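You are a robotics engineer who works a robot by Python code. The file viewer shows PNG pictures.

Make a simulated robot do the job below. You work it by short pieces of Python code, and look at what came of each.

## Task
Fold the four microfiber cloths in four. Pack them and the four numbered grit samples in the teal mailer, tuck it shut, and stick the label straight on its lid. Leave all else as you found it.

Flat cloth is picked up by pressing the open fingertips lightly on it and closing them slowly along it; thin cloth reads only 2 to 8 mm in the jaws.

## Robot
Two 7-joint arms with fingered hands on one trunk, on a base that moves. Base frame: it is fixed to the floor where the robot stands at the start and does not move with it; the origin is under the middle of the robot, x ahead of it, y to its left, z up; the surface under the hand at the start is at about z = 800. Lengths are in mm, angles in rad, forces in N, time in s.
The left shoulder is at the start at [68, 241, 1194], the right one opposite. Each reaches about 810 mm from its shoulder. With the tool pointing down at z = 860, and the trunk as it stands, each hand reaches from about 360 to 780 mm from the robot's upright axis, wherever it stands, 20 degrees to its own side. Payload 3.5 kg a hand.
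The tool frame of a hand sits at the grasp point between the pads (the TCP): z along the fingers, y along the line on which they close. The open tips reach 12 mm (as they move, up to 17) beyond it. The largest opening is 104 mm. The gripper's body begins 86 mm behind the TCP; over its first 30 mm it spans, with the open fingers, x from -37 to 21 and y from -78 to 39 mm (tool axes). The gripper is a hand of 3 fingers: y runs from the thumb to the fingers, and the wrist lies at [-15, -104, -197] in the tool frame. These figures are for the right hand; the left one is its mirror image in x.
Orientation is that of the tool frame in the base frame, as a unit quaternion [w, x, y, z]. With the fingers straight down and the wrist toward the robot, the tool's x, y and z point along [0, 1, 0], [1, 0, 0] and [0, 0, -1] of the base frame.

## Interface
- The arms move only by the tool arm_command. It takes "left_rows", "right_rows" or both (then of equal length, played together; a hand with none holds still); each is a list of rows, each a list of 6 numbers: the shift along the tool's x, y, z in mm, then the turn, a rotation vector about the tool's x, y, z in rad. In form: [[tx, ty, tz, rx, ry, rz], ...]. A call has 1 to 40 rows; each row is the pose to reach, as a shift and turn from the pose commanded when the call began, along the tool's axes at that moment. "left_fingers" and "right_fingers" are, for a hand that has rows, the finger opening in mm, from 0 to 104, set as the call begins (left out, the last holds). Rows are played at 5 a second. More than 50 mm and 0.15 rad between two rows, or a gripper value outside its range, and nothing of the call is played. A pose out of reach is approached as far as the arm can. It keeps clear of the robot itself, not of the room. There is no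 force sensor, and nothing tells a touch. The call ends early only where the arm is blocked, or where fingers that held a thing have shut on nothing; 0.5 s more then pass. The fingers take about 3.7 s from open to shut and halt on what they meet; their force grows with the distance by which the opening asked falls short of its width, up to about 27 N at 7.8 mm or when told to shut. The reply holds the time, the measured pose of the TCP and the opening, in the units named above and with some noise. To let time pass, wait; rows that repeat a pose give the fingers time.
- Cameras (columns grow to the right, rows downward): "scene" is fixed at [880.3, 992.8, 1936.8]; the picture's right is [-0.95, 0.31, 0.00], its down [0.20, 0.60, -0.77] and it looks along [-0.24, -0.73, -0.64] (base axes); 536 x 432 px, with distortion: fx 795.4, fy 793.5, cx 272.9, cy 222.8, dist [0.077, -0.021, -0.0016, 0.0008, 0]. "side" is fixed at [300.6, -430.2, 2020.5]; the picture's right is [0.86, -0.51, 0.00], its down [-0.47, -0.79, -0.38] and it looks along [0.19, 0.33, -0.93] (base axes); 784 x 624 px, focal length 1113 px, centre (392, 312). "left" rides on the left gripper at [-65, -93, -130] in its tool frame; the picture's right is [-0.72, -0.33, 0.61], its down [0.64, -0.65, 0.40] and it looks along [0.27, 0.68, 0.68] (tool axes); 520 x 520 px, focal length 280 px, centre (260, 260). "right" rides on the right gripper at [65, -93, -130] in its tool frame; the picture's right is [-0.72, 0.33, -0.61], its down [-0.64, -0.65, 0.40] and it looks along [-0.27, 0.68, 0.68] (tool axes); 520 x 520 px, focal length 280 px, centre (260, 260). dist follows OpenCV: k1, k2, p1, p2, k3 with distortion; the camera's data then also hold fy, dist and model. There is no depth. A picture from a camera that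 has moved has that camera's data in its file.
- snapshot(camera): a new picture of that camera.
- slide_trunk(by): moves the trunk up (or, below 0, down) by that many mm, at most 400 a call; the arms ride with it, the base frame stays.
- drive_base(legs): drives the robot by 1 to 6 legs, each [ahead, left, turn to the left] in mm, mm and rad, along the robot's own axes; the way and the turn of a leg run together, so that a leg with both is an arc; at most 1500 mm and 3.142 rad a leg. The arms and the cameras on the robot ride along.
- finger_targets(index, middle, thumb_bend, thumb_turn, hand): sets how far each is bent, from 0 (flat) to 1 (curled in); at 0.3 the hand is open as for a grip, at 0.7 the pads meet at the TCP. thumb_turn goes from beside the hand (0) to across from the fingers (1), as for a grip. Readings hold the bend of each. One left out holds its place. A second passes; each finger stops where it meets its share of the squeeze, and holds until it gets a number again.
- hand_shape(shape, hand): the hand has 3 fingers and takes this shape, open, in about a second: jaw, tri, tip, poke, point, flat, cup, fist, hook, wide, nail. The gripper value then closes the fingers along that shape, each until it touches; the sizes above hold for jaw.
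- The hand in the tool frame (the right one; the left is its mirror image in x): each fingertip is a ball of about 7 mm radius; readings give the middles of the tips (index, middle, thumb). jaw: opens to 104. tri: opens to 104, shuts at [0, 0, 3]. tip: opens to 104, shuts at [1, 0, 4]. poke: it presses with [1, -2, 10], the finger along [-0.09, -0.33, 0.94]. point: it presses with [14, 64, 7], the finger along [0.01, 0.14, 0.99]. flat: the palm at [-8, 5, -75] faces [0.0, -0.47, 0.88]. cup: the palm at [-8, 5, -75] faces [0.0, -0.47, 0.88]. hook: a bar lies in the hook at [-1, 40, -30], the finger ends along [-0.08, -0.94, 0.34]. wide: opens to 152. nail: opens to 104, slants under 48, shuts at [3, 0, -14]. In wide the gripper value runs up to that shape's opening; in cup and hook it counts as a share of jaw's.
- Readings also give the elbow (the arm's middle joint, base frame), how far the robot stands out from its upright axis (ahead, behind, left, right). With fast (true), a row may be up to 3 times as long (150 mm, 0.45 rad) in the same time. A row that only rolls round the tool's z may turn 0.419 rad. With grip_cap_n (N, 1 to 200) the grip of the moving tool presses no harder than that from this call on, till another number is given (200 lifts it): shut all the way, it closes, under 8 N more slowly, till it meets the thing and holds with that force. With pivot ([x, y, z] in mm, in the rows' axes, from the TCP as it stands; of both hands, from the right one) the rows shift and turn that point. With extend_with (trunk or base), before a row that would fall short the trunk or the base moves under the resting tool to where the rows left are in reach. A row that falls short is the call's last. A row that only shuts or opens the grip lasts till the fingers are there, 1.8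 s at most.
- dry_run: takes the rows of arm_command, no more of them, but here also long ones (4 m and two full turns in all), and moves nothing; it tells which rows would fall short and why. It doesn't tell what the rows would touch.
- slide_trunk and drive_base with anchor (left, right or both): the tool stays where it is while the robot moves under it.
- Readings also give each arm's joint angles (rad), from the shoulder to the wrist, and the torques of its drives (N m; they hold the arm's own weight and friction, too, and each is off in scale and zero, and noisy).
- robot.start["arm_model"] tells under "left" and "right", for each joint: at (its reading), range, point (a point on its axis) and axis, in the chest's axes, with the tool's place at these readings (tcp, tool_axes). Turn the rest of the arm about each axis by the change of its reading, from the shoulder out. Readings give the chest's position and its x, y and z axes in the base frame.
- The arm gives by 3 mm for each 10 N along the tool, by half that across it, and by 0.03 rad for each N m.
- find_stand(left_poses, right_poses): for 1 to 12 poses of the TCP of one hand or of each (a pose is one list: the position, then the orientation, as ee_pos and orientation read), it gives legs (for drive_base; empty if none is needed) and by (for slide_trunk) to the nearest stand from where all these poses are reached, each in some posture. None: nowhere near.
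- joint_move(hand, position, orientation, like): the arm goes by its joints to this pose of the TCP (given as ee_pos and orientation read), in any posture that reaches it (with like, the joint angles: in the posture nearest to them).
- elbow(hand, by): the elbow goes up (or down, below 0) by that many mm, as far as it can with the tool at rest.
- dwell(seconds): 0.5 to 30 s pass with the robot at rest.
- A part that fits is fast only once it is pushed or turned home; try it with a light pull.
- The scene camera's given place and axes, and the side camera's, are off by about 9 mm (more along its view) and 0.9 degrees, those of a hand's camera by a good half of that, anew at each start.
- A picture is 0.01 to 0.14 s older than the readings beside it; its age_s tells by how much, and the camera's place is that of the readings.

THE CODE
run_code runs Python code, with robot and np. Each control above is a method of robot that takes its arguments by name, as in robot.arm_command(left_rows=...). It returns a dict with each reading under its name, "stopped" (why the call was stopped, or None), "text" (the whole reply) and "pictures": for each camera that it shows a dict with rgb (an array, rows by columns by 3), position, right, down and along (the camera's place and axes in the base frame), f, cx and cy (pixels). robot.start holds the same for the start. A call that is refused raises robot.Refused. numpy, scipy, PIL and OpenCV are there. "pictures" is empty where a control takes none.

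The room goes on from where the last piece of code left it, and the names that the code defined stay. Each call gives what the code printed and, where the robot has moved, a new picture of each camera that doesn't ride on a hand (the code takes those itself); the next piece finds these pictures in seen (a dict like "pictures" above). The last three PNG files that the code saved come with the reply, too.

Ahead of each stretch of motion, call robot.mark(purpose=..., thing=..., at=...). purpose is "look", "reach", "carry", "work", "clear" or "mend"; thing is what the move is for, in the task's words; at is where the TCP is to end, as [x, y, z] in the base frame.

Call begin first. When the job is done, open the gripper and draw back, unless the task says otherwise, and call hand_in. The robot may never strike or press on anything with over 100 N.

Request:
begin()

```text
The code runs in /workdir/runs/start0.
t: 0.0
left_ee_pos: [511.8, 76.7, 1022.6]
left_orientation: [0.0, 0.707, 0.707, 0.0]
left_opening: 103.7
left_shape: jaw
left_bend: [0.3, 0.3, 0.3, 0.97]
left_fingertips: [[-6.5, 58.2, 2.9], [11.2, 59.0, 4.5], [-0.6, -59.8, 1.9]]
left_joint angles: [1.534, 0.485, -1.286, 1.96, 0.86, -1.693, 1.325]
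left_joint torques: [13.5, -0.12, 5.57, 1.73, -0.67, 0.14, 0.24]
left_elbow: [345.0, 357.0, 1154.0]
right_ee_pos: [387.1, -303.1, 919.5]
right_orientation: [-0.001, 0.706, 0.708, -0.001]
right_opening: 103.7
right_shape: jaw
right_bend: [0.3, 0.3, 0.3, 0.97]
right_fingertips: [[6.7, 58.4, 2.9], [-11.1, 58.7, 4.0], [-0.9, -59.5, 1.6]]
right_joint angles: [0.066, 0.689, 0.093, 2.491, 0.574, -1.667, 0.483]
right_joint torques: [4.03, 4.09, 2.51, 2.11, -0.21, 0.41, 0.1]
right_elbow: [81.0, -435.0, 962.0]
trunk travel left (down, up): [-291.0, 463.0]
robot x, y, heading: [2.0, 0.7, 0.001]
stands out: [590.0, 240.0, 420.0, 510.0]
chest position: [48.5, -0.0, 1196.8]
chest axes: [[0.9909, 0.0, -0.1348], [0.0, 1.0, 0.0], [0.1348, 0.0, 0.9909]]
at 0 s; pictures: scene, side
```

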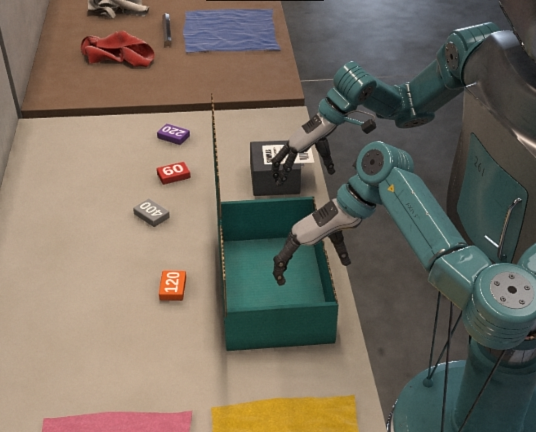

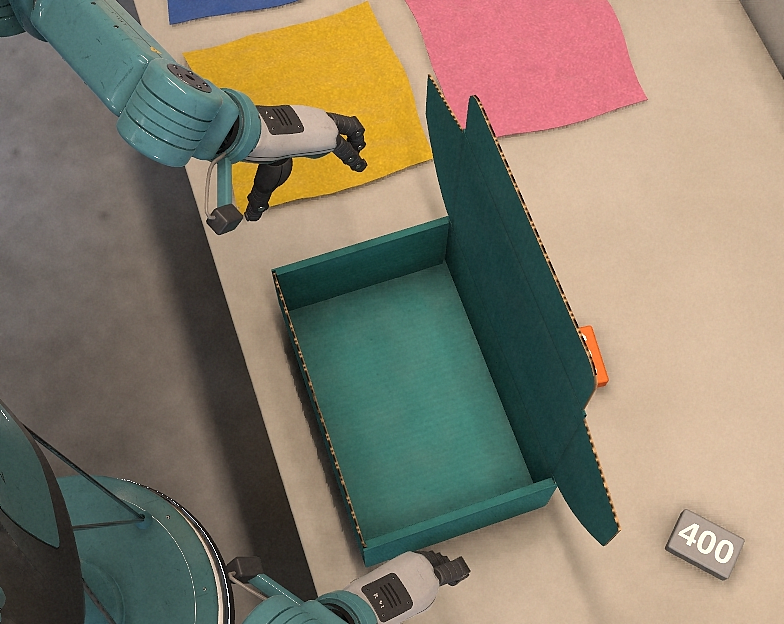

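```python
import numpy as np, cv2, json
from PIL import Image
print(robot.start.keys())
print(robot.start['arm_model'])
print([m for m in dir(robot) if not m.startswith('_')])
P={}
for c in ['scene','side','left','right']:
    r=robot.snapshot(camera=c)
    p=r['pictures'][c]; P[c]=p
    print(c,{k:v for k,v in p.items() if k!='rgb'})
def save(img,name,scale=1):
    im=Image.fromarray(img)
    if scale!=1: im=im.resize((int(im.width*scale),int(im.height*scale)),Image.LANCZOS)
    im.save(name)
save(P['left']['rgb'],'l.png',2);save(P['right']['rgb'],'r.png',2);save(P['scene']['rgb'],'s.png',2.5)
```

```text
dict_keys(['stopped', 'text', 't', 'left_ee_pos', 'left_orientation', 'left_opening', 'left_shape', 'left_bend', 'left_fingertips', 'left_joint angles', 'left_joint torques', 'left_elbow', 'right_ee_pos', 'right_orientation', 'right_opening', 'right_shape', 'right_bend', 'right_fingertips', 'right_joint angles', 'right_joint torques', 'right_elbow', 'trunk travel left (down, up)', 'robot x, y, heading', 'stands out', 'chest position', 'chest axes', 'pictures', 'arm_model'])
{'left': {'at': [1.53449, 0.48468, -1.28683, 1.9607, 0.85957, -1.69245, 1.32436], 'range': [[-1.15192, 2.96706], [-0.40143, 2.56563], [-2.56563, 2.56563], [0.03491, 2.51327], [-2.86234, 2.86234], [-2.00713, 2.00713], [-3.00197, 3.00197]], 'point': [[20.0, 173.5, 0.0], [20.0, 240.5, 0.0], [100.0, 282.7, -2.9], [299.8, 356.6, -2.1], [336.0, 273.9, 22.7], [352.5, 91.7, 71.2], [391.2, 91.7, 32.1]], 'axis': [[0.0, -1.0, 0.0], [0.0363, 0.0, 0.9993], [-0.8843, -0.4658, 0.0321], [0.0956, -0.2479, -0.9641], [-0.0867, 0.9627, -0.2561], [-0.6889, -0.2437, -0.6827], [-0.7038, -0.0004, 0.7104]], 'slides': [False, False, False, False, False, False, False], 'tcp': [482.5, 76.7, -110.2], 'tool_axes': [[0.0, 1.0, 0.0005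], [0.9909, 0.0, 0.1346], [0.1346, 0.0005, -0.9909]]}, 'right': {'at': [0.06632, 0.68993, 0.0925, 2.49058, 0.57369, -1.66661, 0.48293], 'range': [[-1.15192, 2.96706], [-0.40143, 2.56563], [-2.56563, 2.56563], [0.03491, 2.51327], [-2.86234, 2.86234], [-2.00713, 2.00713], [-3.00197, 3.00197]], 'point': [[20.0, -173.5, 0.0], [20.0, -240.5, 0.0], [24.6, -298.1, -69.6], [63.9, -434.5, -228.5], [137.2, -406.0, -177.8], [243.0, -318.3, -47.6], [281.7, -318.3, -86.7]], 'axis': [[0.0, -1.0, 0.0], [-0.9978, 0.0, -0.0663], [0.0511, -0.6365, -0.7696], [-0.1341, -0.768, 0.6262], [0.5591, 0.4631, 0.6877], [0.3314, -0.8851, 0.3266], [0.703, 0.0008, -0.7112]], 'slides': [False, False, False, False, False, False, False], 'tcp': [372.8, -303.1, -229.2], 'tool_axes': [[-0.0013, 1.0, -0.0002], [0.9911, 0.0013, 0.1335], [0.1335, -0.0001, -0.9911]]}}
['Refused', 'start']
scene {'position': array([ 880.3,  992.8, 1936.8]), 'right': array([-0.9502,  0.3116,  0.    ]), 'down': array([ 0.1982,  0.6045, -0.7716]), 'along': array([-0.2404, -0.7332, -0.6361]), 'f': 795.4, 'cx': 272.9, 'cy': 222.8, 'fy': 793.5, 'dist': array([ 0.077 , -0.021 , -0.0016,  0.0008,  0.    ]), 'model': 'radial', 'age_s': 0.103}
side {'position': array([ 300.6, -430.2, 2020.5]), 'right': array([ 0.8585, -0.5128,  0.    ]), 'down': array([-0.4744, -0.7943, -0.3795]), 'along': array([ 0.1946,  0.3258, -0.9252]), 'f': 1112.8, 'cx': 392.0, 'cy': 312.0, 'age_s': 0.12}
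left {'position': array([ 419. ,   11.5, 1152.1]), 'right': array([-0.3272, -0.718 , -0.6143]), 'down': array([-0.6532,  0.6416, -0.4021]), 'along': array([ 0.6828,  0.2697, -0.679 ]), 'f': 279.9, 'cx': 260.0, 'cy': 260.0, 'age_s': 0.027}
right {'position': array([ 292.9, -238.7, 1048.7]), 'right': array([ 0.3286, -0.7197,  0.6117]), 'down': array([-0.653 , -0.641 , -0.4033]), 'along': array([ 0.6823, -0.267 , -0.6806]), 'f': 279.9, 'cx': 260.0, 'cy': 260.0, 'age_s': 0.03}
at 0 s; pictures: l.png, r.png, s.png
```

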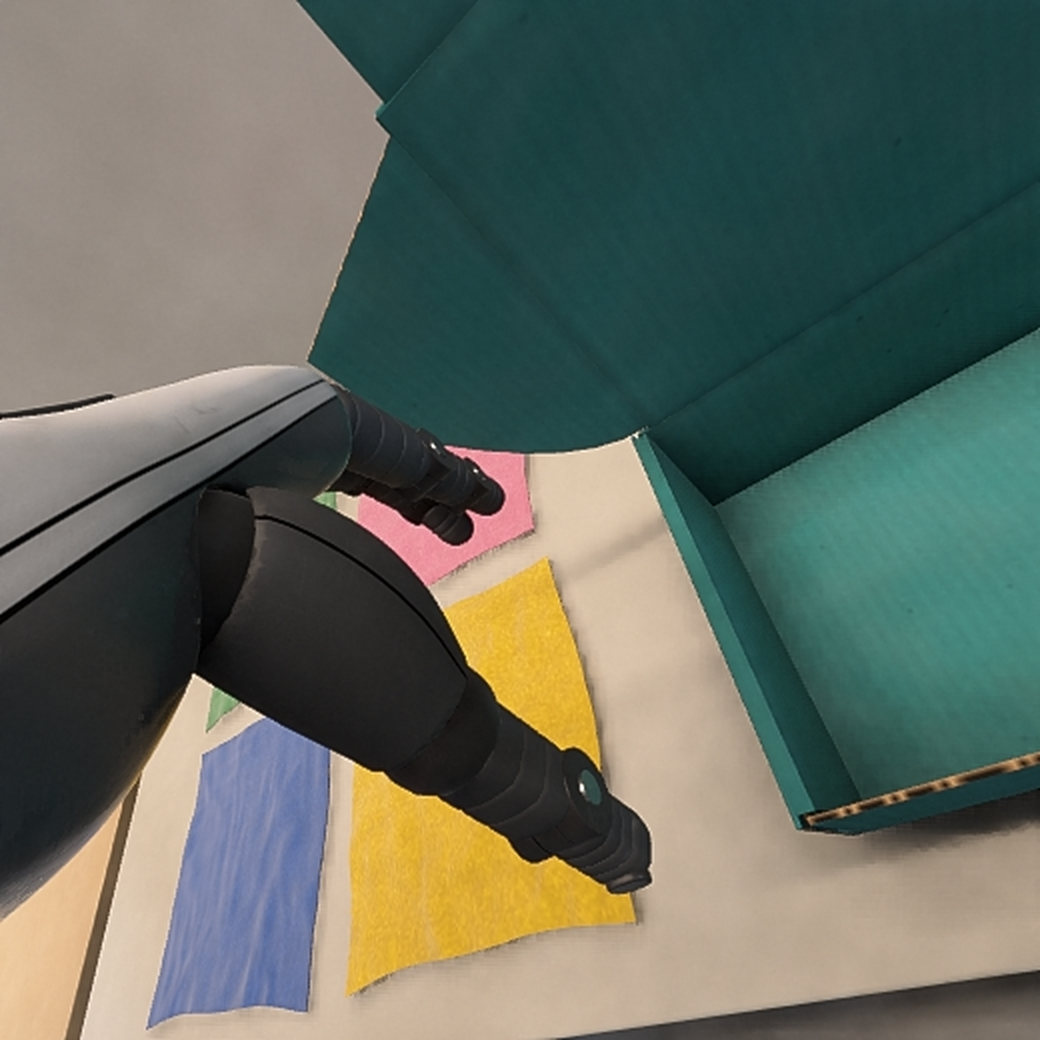

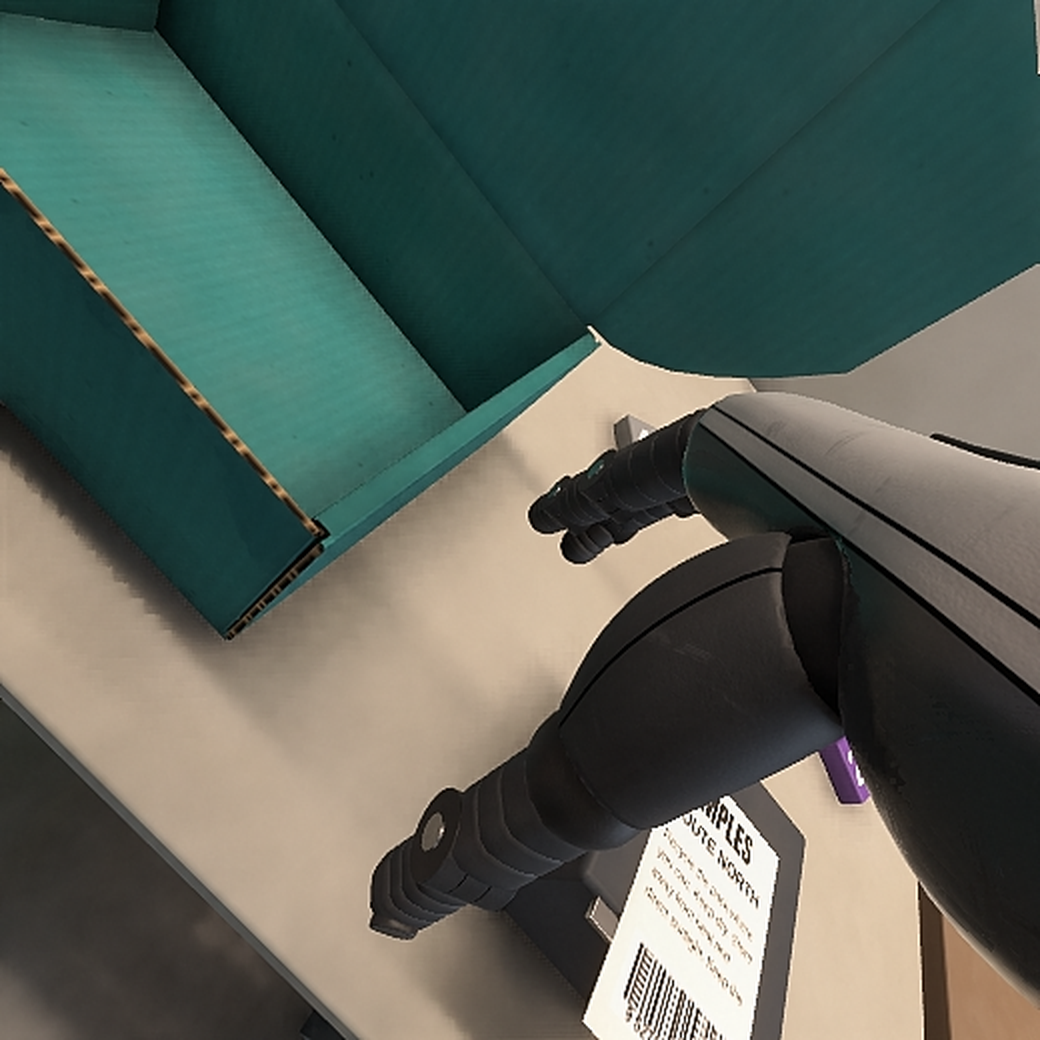

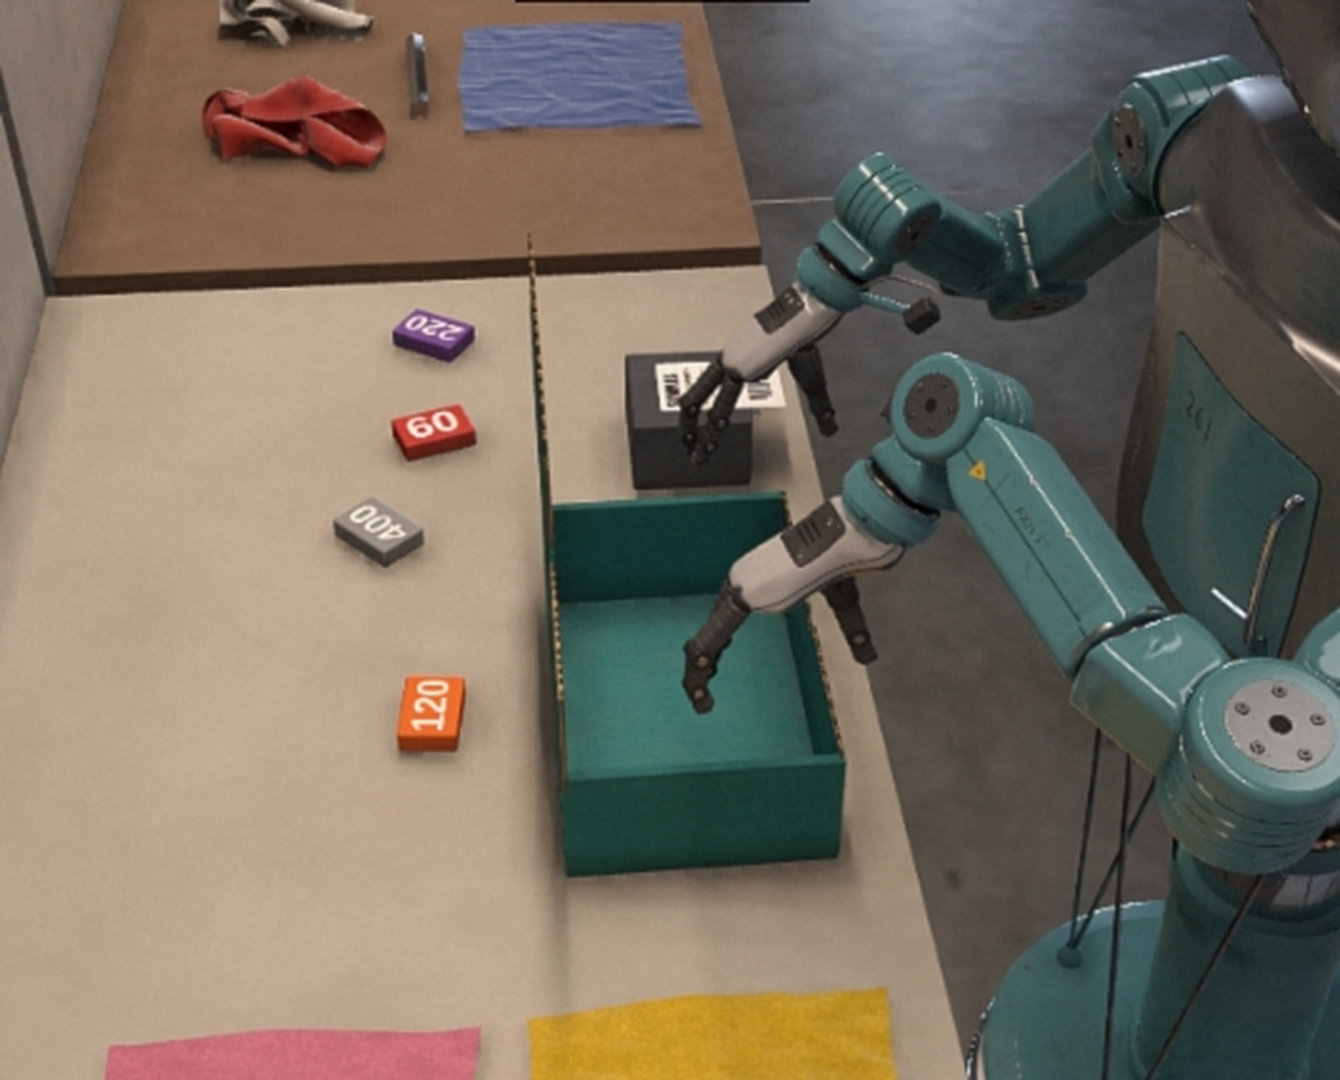

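```python
from scipy.spatial.transform import Rotation as Rot, Slerp
from scipy.optimize import least_squares
np.set_printoptions(precision=1,suppress=True,linewidth=160)
def camR(p): 
    M=np.array([p['right'],p['down'],p['along']],float)
    u,s,vt=np.linalg.svd(M); return u@vt
def Kmat(p): return np.array([[p['f'],0,p['cx']],[0,p.get('fy',p['f']),p['cy']],[0,0,1.]])
def ray(p,uv):
    d=p.get('dist',None)
    if d is None: x=(uv[0]-p['cx'])/p['f']; y=(uv[1]-p['cy'])/p['f']
    else: x,y=cv2.undistortPoints(np.array([[uv]],float),Kmat(p),np.array(d,float))[0,0]
    v=camR(p).T@np.array([x,y,1.]); return np.array(p['position'],float),v/np.linalg.norm(v)
def onz(p,uv,z=800):
    o,v=ray(p,uv); return o+v*(z-o[2])/v[2]
def onplane(p,uv,p0,n):
    o,v=ray(p,uv); n=np.array(n,float); return o+v*((np.array(p0)-o)@n)/(v@n)
def proj(p,X):
    X=np.atleast_2d(np.array(X,float)); c=(X-p['position'])@camR(p).T
    d=p.get('dist',None)
    uv,_=cv2.projectPoints(c,np.zeros(3),np.zeros(3),Kmat(p),np.array(d,float) if d is not None else np.zeros(5))
    return uv[:,0,:].squeeze()
def tri(*obs):
    A=np.zeros((3,3));b=np.zeros(3);rs=[]
    for p,uv in obs:
        o,v=ray(p,uv);M=np.eye(3)-np.outer(v,v);A+=M;b+=M@o;rs.append((o,M))
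    X=np.linalg.solve(A,b); return X,[round(float(np.linalg.norm(M@(X-o))),1) for o,M in rs]
def crop(p,box,scale,name,grid=20,gamma=1.0):
    img=p['rgb'] if isinstance(p,dict) else p
    x0,y0,x1,y1=[int(v) for v in box]
    x0=max(x0,0);y0=max(y0,0)
    c=img[y0:y1,x0:x1]
    if gamma!=1: c=(255*(c/255.)**gamma).astype(np.uint8)
    c=cv2.resize(c,None,fx=scale,fy=scale,interpolation=cv2.INTER_CUBIC)
    if grid:
        for x in range((x0//grid+1)*grid,x1,grid):
            X=int((x-x0+0.5)*scale);cv2.line(c,(X,0),(X,8),(255,255,0),1);cv2.putText(c,str(x),(X-12,20),0,0.4,(255,255,0),1)
            for y in range((y0//grid+1)*grid,y1,grid):
                cv2.circle(c,(X,int((y-y0+0.5)*scale)),1,(255,255,0),-1)
        for y in range((y0//grid+1)*grid,y1,grid):
            Y=int((y-y0+0.5)*scale);cv2.line(c,(0,Y),(8,Y),(255,255,0),1);cv2.putText(c,str(y),(10,Y+4),0,0.4,(255,255,0),1)
    if name: Image.fromarray(c).save(name)
    return c
def ortho(p,xr,yr,z=800,s=2,name=None,grid=50):
    # top view: up = +x, left = +y
    H=int((xr[1]-xr[0])*s);W=int((yr[1]-yr[0])*s)
    xs=xr[1]-(np.arange(H)+.5)/s; ys=yr[1]-(np.arange(W)+.5)/s
    X,Y=np.meshgrid(xs,ys,indexing='ij');Pw=np.stack([X,Y,np.full_like(X,z)],-1).reshape(-1,3)
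    c=(Pw-p['position'])@camR(p).T
    x=c[:,0]/c[:,2];y=c[:,1]/c[:,2]
    d=p.get('dist',None)
    if d is not None:
        r2=x*x+y*y;k=1+d[0]*r2+d[1]*r2*r2
        x,y=x*k+2*d[2]*x*y+d[3]*(r2+2*x*x),y*k+d[2]*(r2+2*y*y)+2*d[3]*x*y
    u=x*p['f']+p['cx'];v=y*p.get('fy',p['f'])+p['cy'];u[c[:,2]<=0]=-10
    im=cv2.remap(p['rgb'],u.reshape(H,W).astype(np.float32),v.reshape(H,W).astype(np.float32),cv2.INTER_CUBIC)
    raw=im.copy()
    if grid:
        for gx in range(int(np.ceil(xr[0]/grid))*grid,int(xr[1]),grid):
            r=int((xr[1]-gx)*s);cv2.putText(im,str(gx),(2,r+4),0,0.4,(255,0,0),1)
            for gy in range(int(np.ceil(yr[0]/grid))*grid,int(yr[1]),grid):
                cv2.drawMarker(im,(int((yr[1]-gy)*s),r),(255,0,0),cv2.MARKER_CROSS,6,1)
        for gy in range(int(np.ceil(yr[0]/grid))*grid,int(yr[1]),grid):
            cv2.putText(im,str(gy),(int((yr[1]-gy)*s)-12,12),0,0.4,(255,0,0),1)
    if name: Image.fromarray(im).save(name)
    return raw if name else im
P0=dict(P)
crop(P['side'],(240,50,680,600),2.4,'a.png',gamma=0.7)
crop(P['scene'],(140,80,360,360),4.5,'b.png',gamma=0.7)
ortho(P['left'],(250,1100),(-300,900),s=1,name='c.png');
```

```text
at 0 s; pictures: a.png, b.png, c.png
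```

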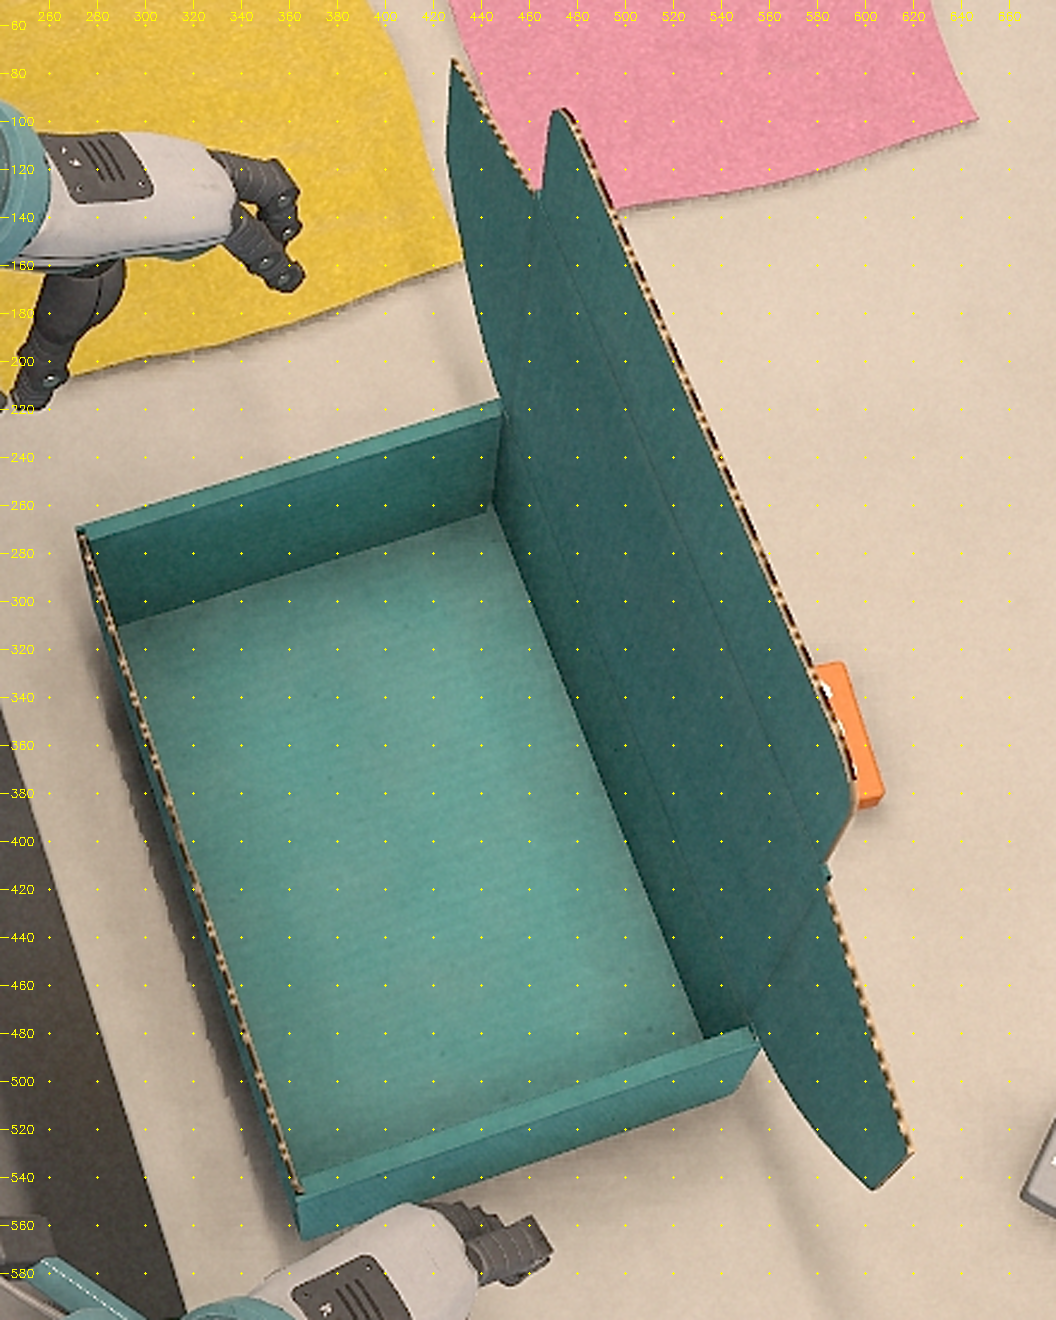

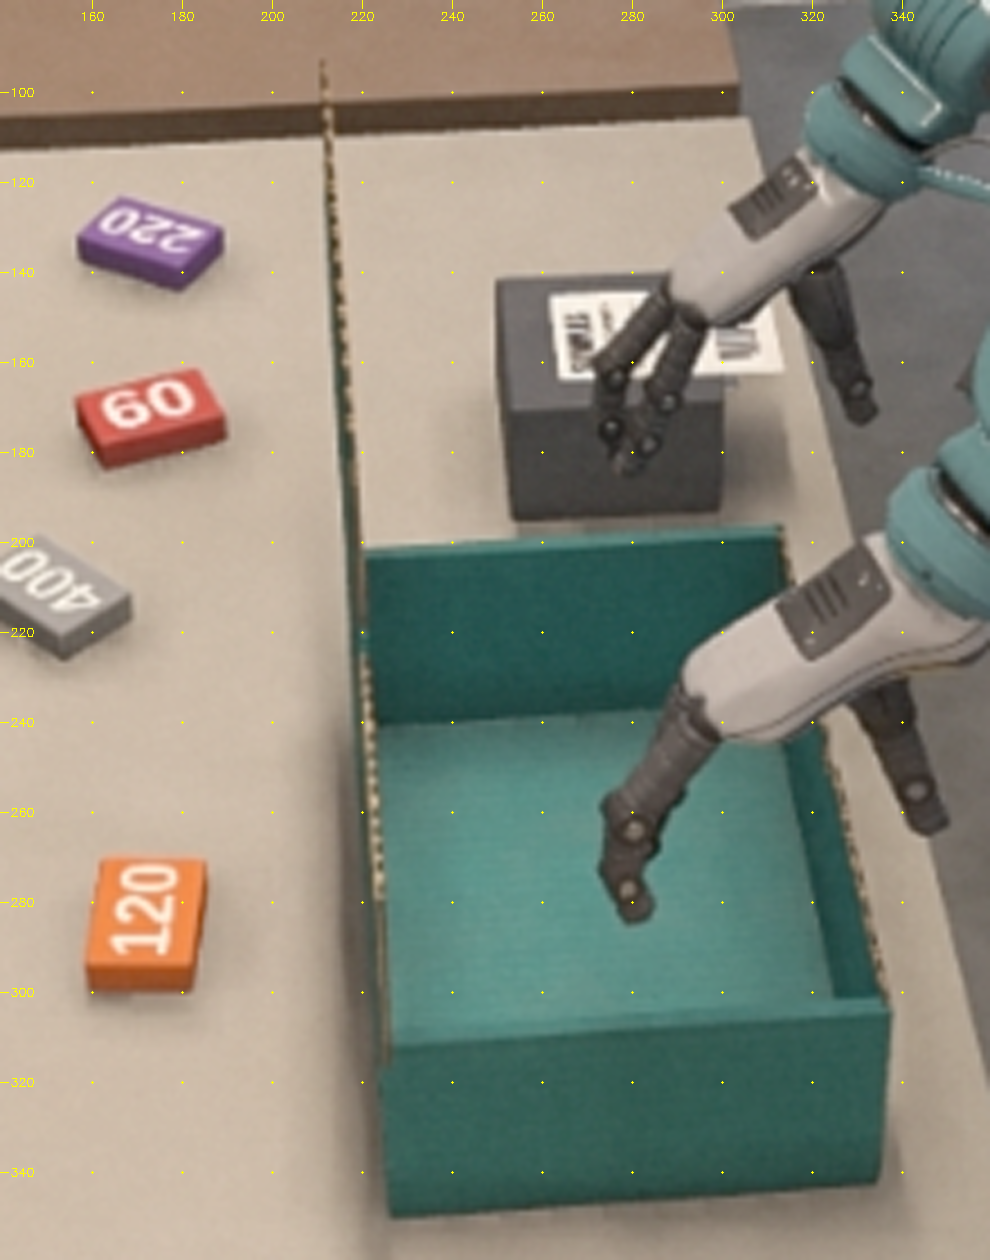

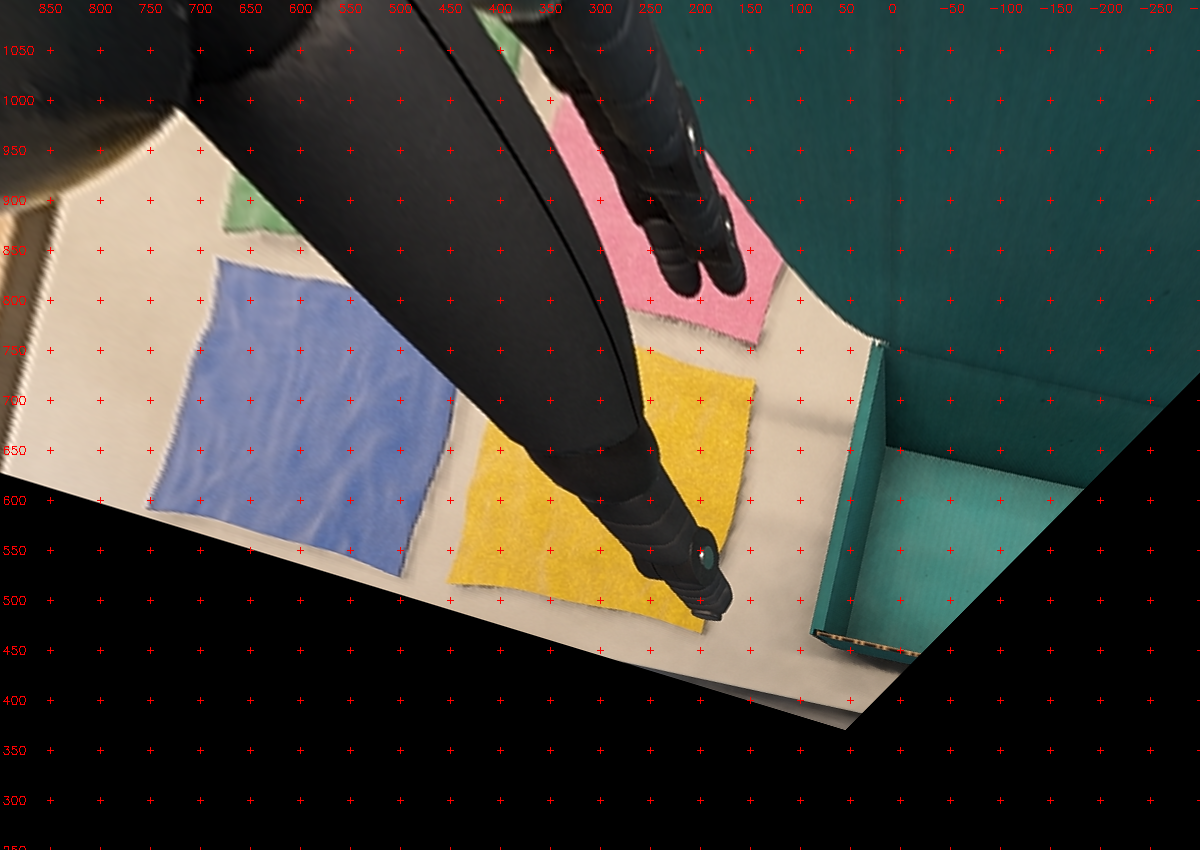

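```python
def tiles(items,name,half=16,scale=10,cols=4,gamma=0.7):
    out=[]
    for p,uv in items:
        img=p['rgb']; pad=cv2.copyMakeBorder(img,60,60,60,60,cv2.BORDER_CONSTANT)
        x0=int(round(uv[0]))-half;y0=int(round(uv[1]))-half
        c=pad[y0+60:y0+60+2*half,x0+60:x0+60+2*half]
        c=(255*(c/255.)**gamma).astype(np.uint8)
        c=cv2.resize(c,None,fx=scale,fy=scale,interpolation=cv2.INTER_CUBIC)
        g=5 if half<=20 else 10
        for x in range(x0,x0+2*half):
            if x%g==0:
                X=int((x-x0+.5)*scale);cv2.putText(c,str(x),(X-12,12),0,0.35,(255,255,0),1)
                for y in range(y0,y0+2*half):
                    if y%g==0: cv2.circle(c,(X,int((y-y0+.5)*scale)),1,(255,255,0),-1)
        for y in range(y0,y0+2*half):
            if y%g==0: cv2.putText(c,str(y),(0,int((y-y0+.5)*scale)+4),0,0.35,(255,255,0),1)
        cv2.drawMarker(c,(int((uv[0]-x0+.5)*scale),int((uv[1]-y0+.5)*scale)),(255,0,0),cv2.MARKER_CROSS,10,1)
        out.append(cv2.copyMakeBorder(c,2,2,2,2,cv2.BORDER_CONSTANT))
    while len(out)%cols: out.append(np.zeros_like(out[0]))
    Image.fromarray(np.vstack([np.hstack(out[i:i+cols]) for i in range(0,len(out),cols)])).save(name)
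S,D,L,R=P0['scene'],P0['side'],P0['left'],P0['right']
obs={
 'FLt':{'side':(271,268.5),'scene':(337.3,304.5),'left':(400,414)},
 'FRt':{'side':(362.5,548.5),'scene':(313,196),'right':(163.5,272)},
 'BLt':{'side':(447,215),'scene':(225,312),'left':(316,218)},
 'BRt':{'side':(556,484),'scene':(220,201.3),'right':(299.5,171)},
 'BLfloor':{'side':(444.5,262.5),'left':(357.5,252),'right':(78,15)},
 'FRb':{'side':(365,566),'right':(114,319)},
 'yel1':{'scene':(355,395.3),'left':(318,461.5)},
 'yel2':{'scene':(211.5,407),'left':(274,278.5)},
 'yel3':{'side':(184,53),'left':(173,497.5)},
 'pink1':{'scene':(192,410.5),'left':(267,266)},
 'pink2':{'scene':(42.7,418.5),'side':(647,99)},
 'blue1':{'side':(170,24),'left':(153.5,505.5)},
 'lidL':{'side':(462,130),'left':(187.5,59)},
 'flapL':{'side':(428,74),'left':(153.5,179.5)},
 'flapR2':{'side':(603,545),'right':(425,185.5)},
}
items=[(P0[c],uv) for k,v in obs.items() for c,uv in v.items()]
tiles(items[:12],'a.png');tiles(items[12:24],'b.png');tiles(items[24:],'c.png')
for k,v in obs.items(): print(k,tri(*[(P0[c],uv) for c,uv in v.items()]))
```

```text
FLt (array([450.6,  67.5, 911.3]), [6.2, 4.1, 3.4])
FRt (array([ 380. , -245.3,  909.5]), [3.6, 5.2, 3.7])
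BLt (array([649.1,  24.5, 913.7]), [5.0, 3.3, 3.4])
BRt (array([ 577.4, -288.2,  910.6]), [3.1, 2.6, 3.2])
BLfloor (array([642.7,  15.5, 809.5]), [3.4, 5.2, 3.9])
FRb (array([ 378.3, -243.1,  803.9]), [1.9, 1.9])
yel1 (array([465.2, 193.1, 809.8]), [1.1, 1.1])
yel2 (array([711.2, 139.5, 808.8]), [1.6, 1.6])
yel3 (array([514.7, 455.8, 797.3]), [2.9, 2.9])
pink1 (array([744. , 139. , 810.2]), [3.5, 3.5])
pink2 (array([986.3,  78.3, 815.7]), [4.0, 4.0])
blue1 (array([521. , 510. , 792.7]), [3.6, 3.6])
lidL (array([ 643.5,   12.9, 1111.4]), [2.6, 2.6])
flapL (array([ 664.5,  103.6, 1072.3]), [3.9, 3.9])
flapR2 (array([ 562.6, -369.2,  994.9]), [2.9, 2.9])
at 0 s; pictures: a.png, b.png, c.png
```

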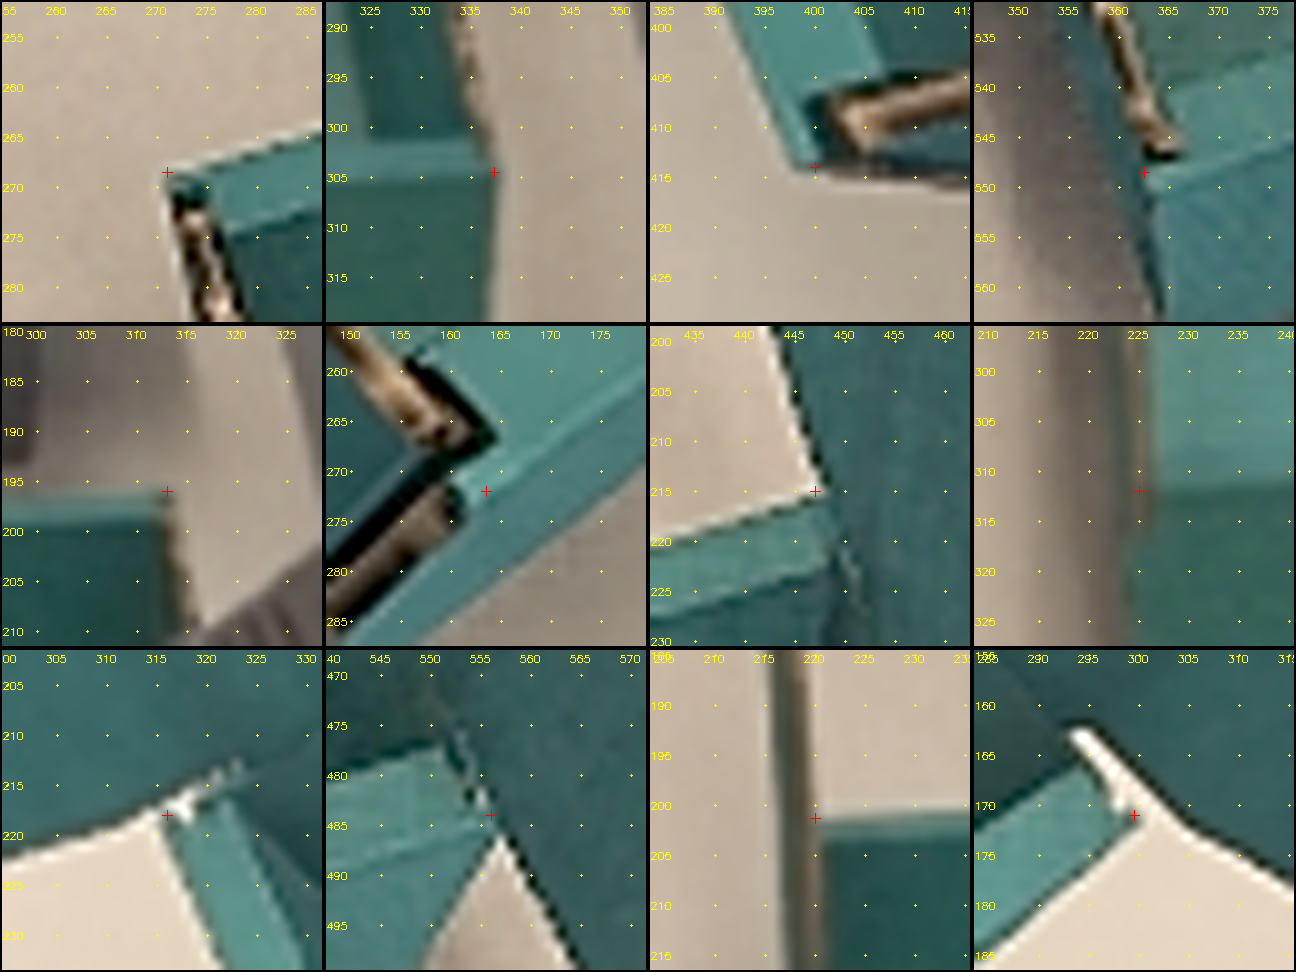

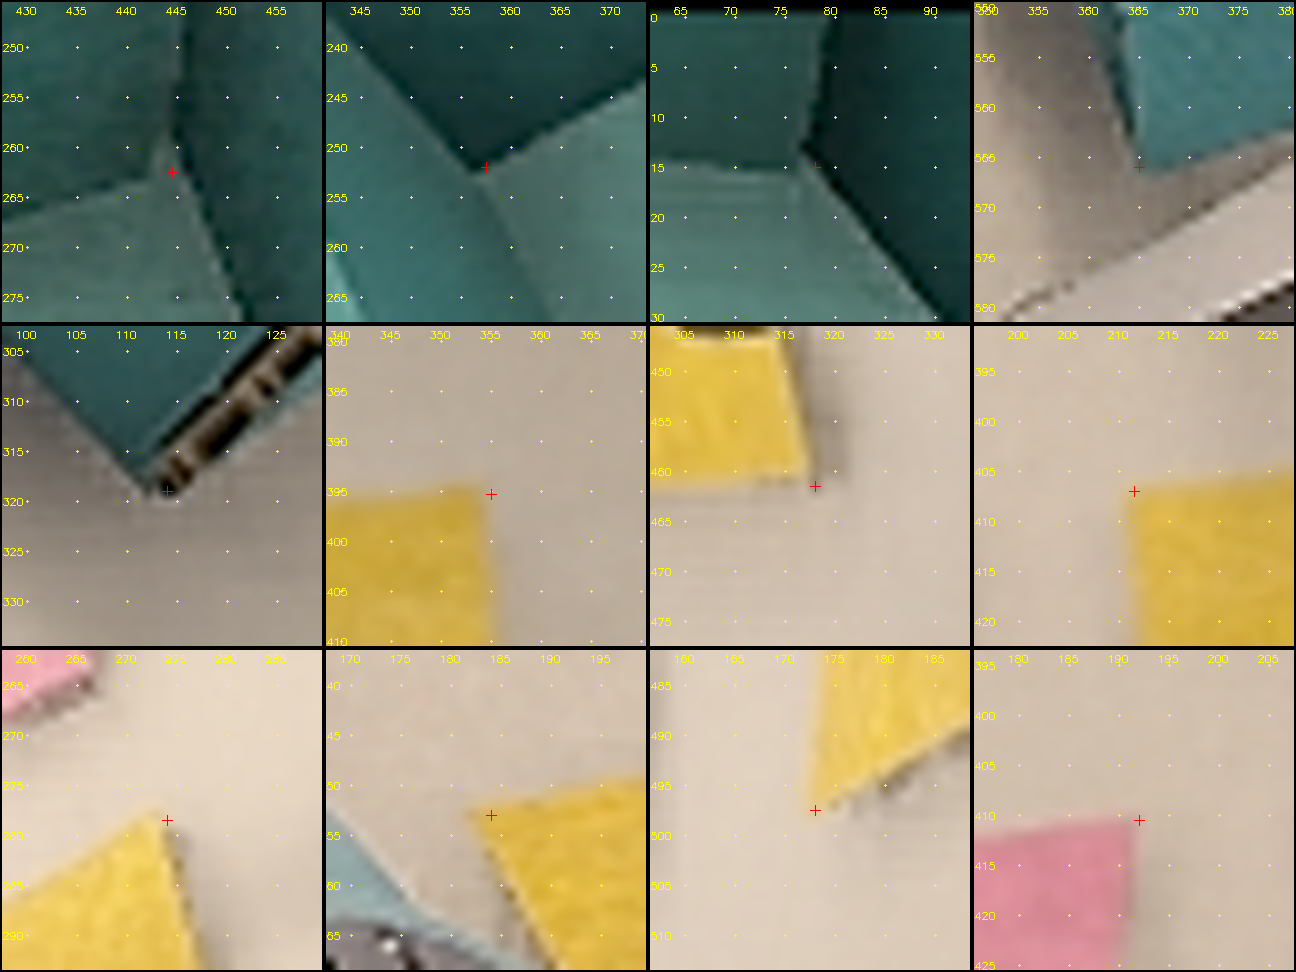

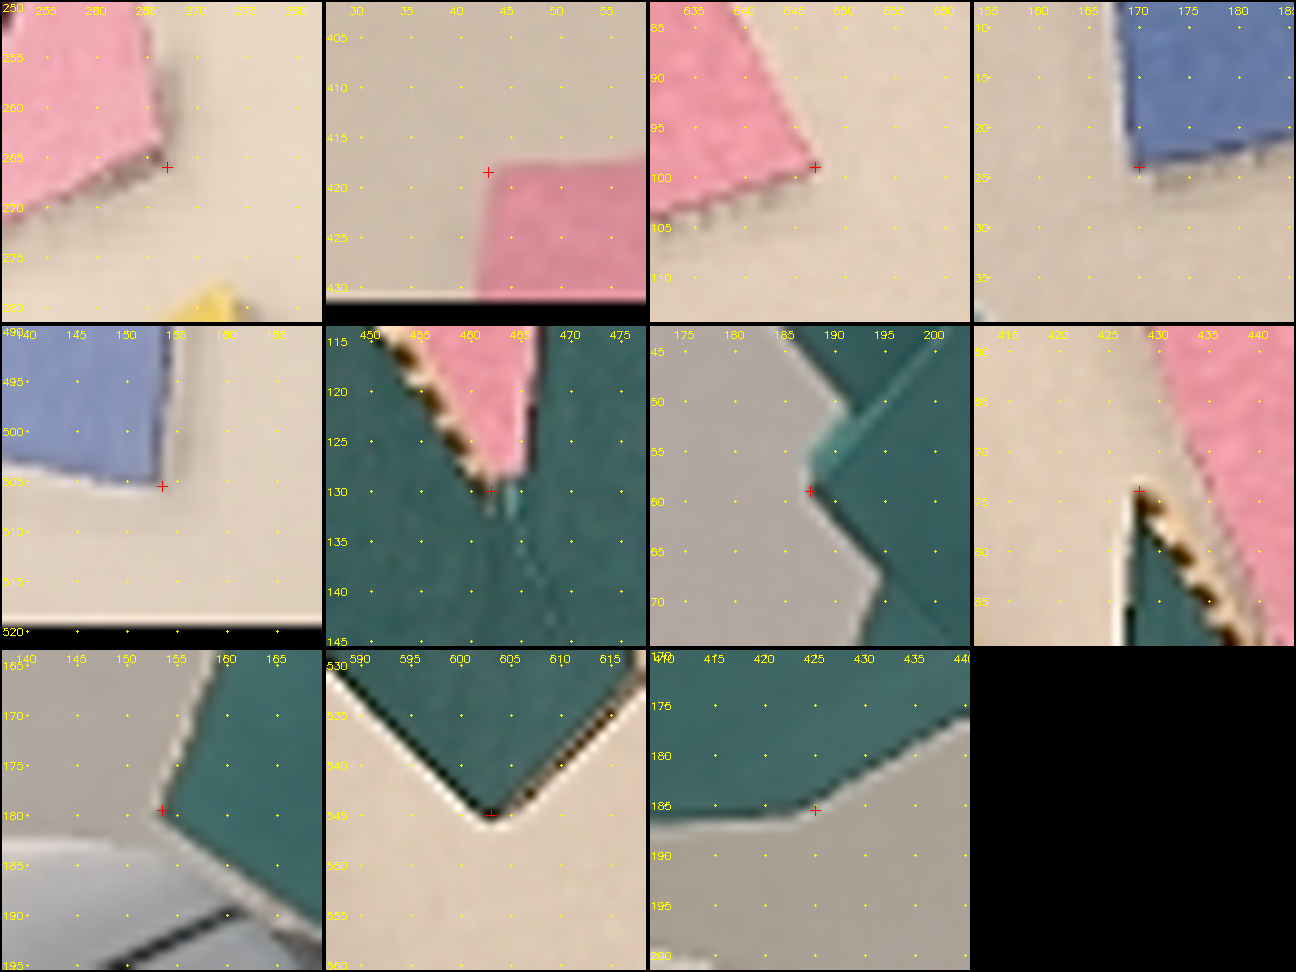

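```python
def q2R(q): return Rot.from_quat([q[1],q[2],q[3],q[0]]).as_matrix()
def R2q(Rm):
    q=Rot.from_matrix(Rm).as_quat(); return [float(q[3]),float(q[0]),float(q[1]),float(q[2])]
def tipsW(r,h): return np.array(r[h+'_ee_pos'])+np.array(r[h+'_fingertips'])@q2R(r[h+'_orientation']).T
st=robot.start
items=[]
for c,hs in [('scene',['left','right']),('side',['left','right']),('left',['left']),('right',['right'])]:
    for h in hs:
        uv=proj(P0[c],tipsW(st,h)); print(c,h,uv.tolist())
        items.append((P0[c],uv[0]));items.append((P0[c],uv[2]))
tiles(items,'a.png',half=24,scale=7,gamma=0.55)
```

```text
scene left [[277.3073077002376, 275.3991769505303], [280.2099347323084, 283.1433915068636], [344.049785027792, 262.47436773166544]]
scene right [[278.3079196245031, 186.3295562437982], [275.53500710046046, 182.05652361290888], [328.5689659584606, 173.50250595820935]]
side left [[367.3155665665894, 170.16927001890207], [359.34799952324755, 157.6851988754857], [263.1181523502553, 218.00092750139407]]
side right [[448.66624992139776, 560.1967466079253], [458.5463083364657, 575.9819590017397], [348.73663460859467, 630.7811667594015]]
left left [[246.29414605954767, 249.62722072759033], [231.11240423870206, 264.8610610354654], [310.9934090591465, 417.5800865343284]]
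right right [[274.2060512109525, 247.4165350437542], [289.75848506710025, 262.87257789463735], [213.96348593529694, 414.9264595537346]]
at 0 s; pictures: a.png
```

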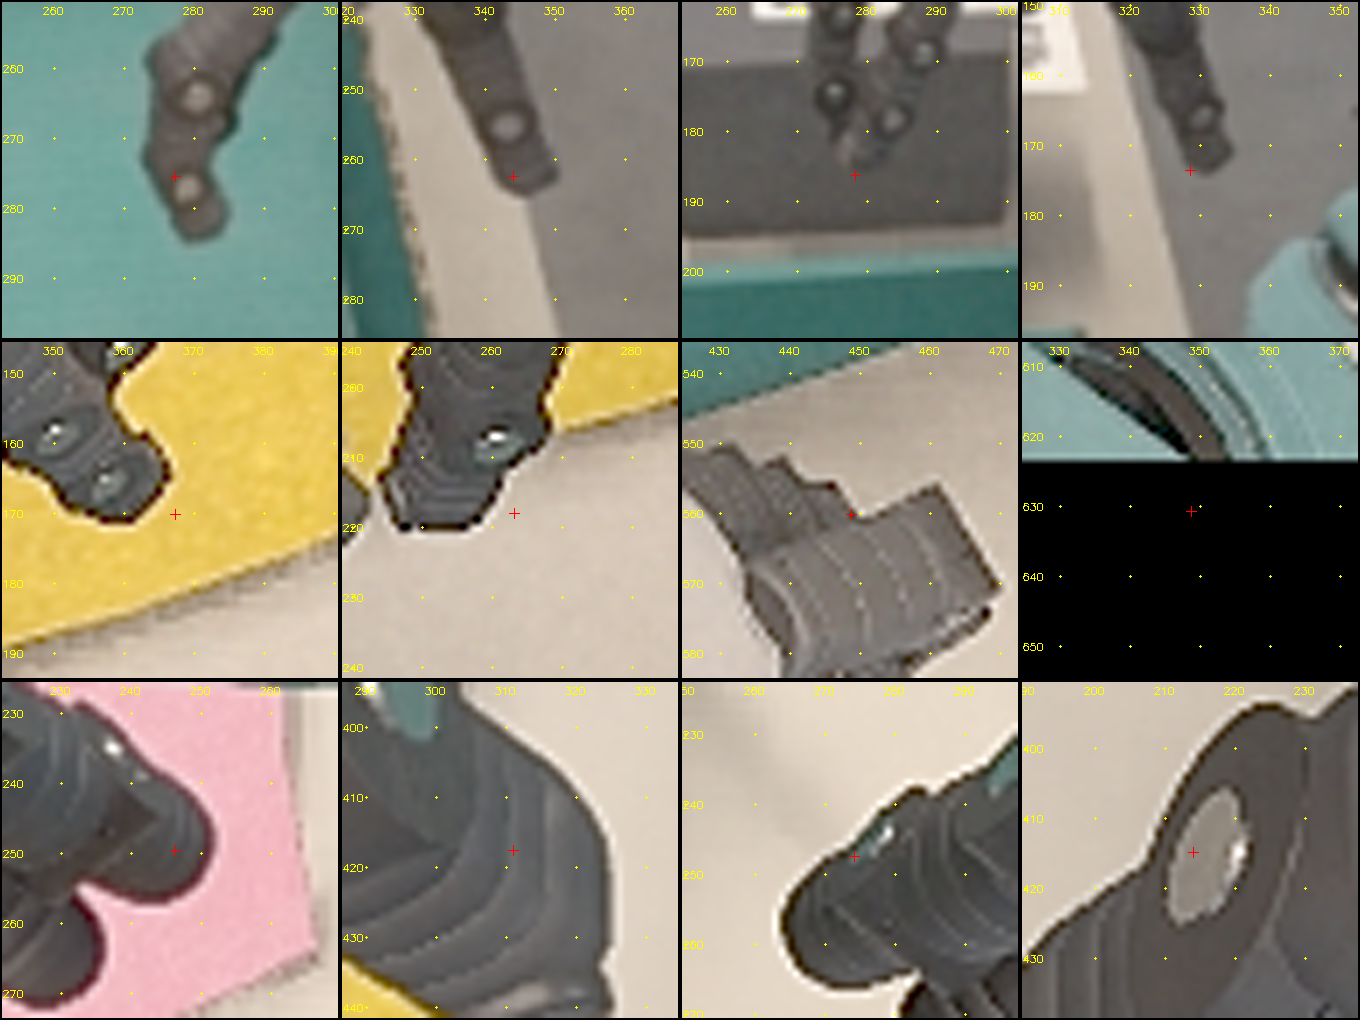

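```python
CAMS=['scene','side','left','right']
CORR={c:np.zeros(6) for c in CAMS}
def corr(p,c,x=None):
    x=CORR[c] if x is None else x
    Rm=camR(p); R2=Rot.from_rotvec(x[3:]).as_matrix()@Rm
    q=dict(p); q['position']=np.array(p['position'])+Rm.T@x[:3]; q['right'],q['down'],q['along']=R2; return q
OBS=[]  # (name, cam, rawpic, uv, sigma)
def addobs(name,c,p,uv,s=0.7): OBS.append((name,c,{k:v for k,v in p.items() if k!='rgb'},np.array(uv,float),s))
obs={
 'FLt':{'side':(271,269),'scene':(337.6,304.7),'left':(398,414)},
 'FRt':{'side':(363,550.5),'scene':(313,195.8),'right':(161.5,274.5)},
 'BLt':{'side':(448,215.3),'left':(315.5,219.5)},
 'BRt':{'side':(556,485),'scene':(219.5,201.3),'right':(299.8,171.5)},
 'FRb':{'side':(365.7,566.8),'right':(114.5,319.5)},
 'yel1':{'scene':(354,394.4),'left':(317.3,460.6)},
 'yel2':{'scene':(210.7,406.7),'left':(273.2,277.2)},
 'yel3':{'side':(182,52.6),'left':(172.5,497.5)},
 'pink1':{'scene':(191.6,410.1),'left':(266.3,263.8)},
 'pink2':{'scene':(42.9,417.6),'side':(647.3,99.2)},
 'blue1':{'side':(169.2,24.1),'left':(153.0,505.5)},
 'flapL':{'side':(428,74),'left':(153.2,180)},
 'flapR2':{'side':(603,545.5),'right':(423.5,186)},
}
for k,v in obs.items():
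    for c,uv in v.items(): addobs(k,c,P0[c],uv,1.0)
KNOWN={}
tl,tr=tipsW(st,'left'),tipsW(st,'right')
KNOWN.update(li=tl[0],lm=tl[1],lt=tl[2],ri=tr[0],rm=tr[1],rt=tr[2])
for n,c,uv,s in [('lm','scene',(280.8,280.5),1),('lt','scene',(346,260.5),1.2),('rt','scene',(331,170),1.2),('ri','scene',(280,182.5),1.5),
  ('li','side',(359,164),1.5),('lt','side',(254,214),2),('li','left',(243.3,248.2),1.2),('lm','left',(227.5,263.3),1.2),('ri','right',(273,257.5),1.2),('rm','right',(289.5,272.5),1.2),
  ('lt','left',(308,420),5),('rt','right',(203,438),5)]: addobs(n,c,P0[c],uv,s)
FLAT={'yel1':2,'yel2':2,'yel3':2,'pink1':2,'pink2':2,'blue1':2,'FRb':0}
SAMEZ=[['FLt','FRt','BLt','BRt']]
ZT=[800.,5.]
def bundle(verbose=True):
    global PTS,ZTAB
    names=sorted({o[0] for o in OBS}-set(KNOWN))
    X0=[]
    for n in names:
        oo=[(corr(o[2],o[1]),o[3]) for o in OBS if o[0]==n]
        X0.append(tri(*oo)[0] if len(oo)>1 else onz(*oo[0],802))
    x0=np.concatenate([np.concatenate([CORR[c] for c in CAMS]),[ZT[0]],np.ravel(X0)])
    def f(x):
        cs={c:x[6*i:6*i+6] for i,c in enumerate(CAMS)};pts=dict(zip(names,x[25:].reshape(-1,3)));pts.update(KNOWN)
        r=[(proj(corr(p,c,cs[c]),pts[n])-uv)/s for n,c,p,uv,s in OBS]
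        for c in CAMS:
            k=1 if c in('scene','side') else 0.6
            r.append(cs[c][:3]/(np.array([5,5,9])*k));r.append(cs[c][3:]/(0.01*k))
        r.append([(x[24]-ZT[0])/ZT[1]])
        r.append([(pts[n][2]-x[24]-d)/1.0 for n,d in FLAT.items() if n in pts])
        for g in SAMEZ:
            z=np.array([pts[n][2] for n in g]);r.append((z-z.mean())/0.5)
        return np.concatenate(r)
    s=least_squares(f,x0,x_scale='jac',loss='soft_l1',f_scale=2)
    for i,c in enumerate(CAMS): CORR[c]=s.x[6*i:6*i+6]
    PTS=dict(zip(names,s.x[25:].reshape(-1,3)));ZTAB=s.x[24]
    if verbose:
        for c in CAMS: print(c,CORR[c][:3],np.degrees(CORR[c][3:]).round(2).tolist())
        print('ztab',ZTAB,'cost',s.cost,len(OBS))
        res=s.fun[:2*len(OBS)].reshape(-1,2)
        print('big',[(o[0],o[1],r.round(1).tolist()) for o,r in zip(OBS,res) if np.abs(r).max()>1.5])
bundle()
for k,v in PTS.items(): print(k,v)
```

```text
scene [ 0.4 -1.3  3.9] [0.28, 0.11, 0.47]
side [-0.3  3.  18.6] [-0.02, -0.39, -0.06]
left [1.6 1.2 5.4] [-0.06, -0.09, 0.07]
right [ 1.6 -6.5  9.5] [-0.05, 0.05, 0.13]
ztab 803.178860721466 cost 13.778398159552047 41
big [('BRt', 'scene', [-1.7, 0.1])]
BLt [653.1  23.3 905.4]
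BRt [ 584.4 -288.2  905.5]
FLt [454.   66.3 905.3]
FRb [ 387.4 -244.8  803.2]
FRt [ 385.9 -245.4  905.3]
blue1 [522.3 486.1 805.1]
flapL [ 669.3  102.2 1064.6]
flapR2 [ 567.7 -367.7  991.4]
pink1 [747.1 139.3 805.4]
pink2 [989.8  75.  804.9]
yel1 [467.5 193.1 805.6]
yel2 [714.  140.6 805. ]
yel3 [516.4 438.5 805.3]
at 0 s; pictures: none, as the robot has not moved
```

```python
TH=np.arctan2(-(454-385.9),311.7); print(np.degrees(TH))
RT=Rot.from_euler('z',TH).as_matrix()   # table -> base
def T2B(p): return np.array(p,float)@RT.T
def B2T(p): return np.array(p,float)@RT
def inT(p):
    q=dict(p)
    for k in ['position','right','down','along']: q[k]=B2T(p[k])
    return q
def cam(p,c): return inT(corr(p,c))
C0={c:cam(P0[c],c) for c in CAMS}
for k,v in PTS.items(): print(k,B2T(v))
ortho(C0['left'],(300,1100),(0,1050),z=805,s=1.2,name='a.png');
ortho(C0['scene'],(300,1150),(-750,400),z=803,s=1.2,name='b.png');
ortho(C0['side'],(300,1150),(-350,750),z=805,s=1.2,name='c.png');
```

```text
-12.324285142546842
BLt [633.1 162.2 905.4]
BRt [ 632.5 -156.8  905.5]
FLt [429.4 161.6 905.3]
FRb [ 430.7 -156.5  803.2]
FRt [ 429.4 -157.4  905.3]
blue1 [406.6 586.3 805.1]
flapL [ 632.   242.7 1064.6]
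flapR2 [ 633.1 -238.1  991.4]
pink1 [700.1 295.5 805.4]
pink2 [950.9 284.5 804.9]
yel1 [415.5 288.5 805.6]
yel2 [667.5 289.7 805. ]
yel3 [410.9 538.7 805.3]
at 0 s; pictures: a.png, b.png, c.png
```

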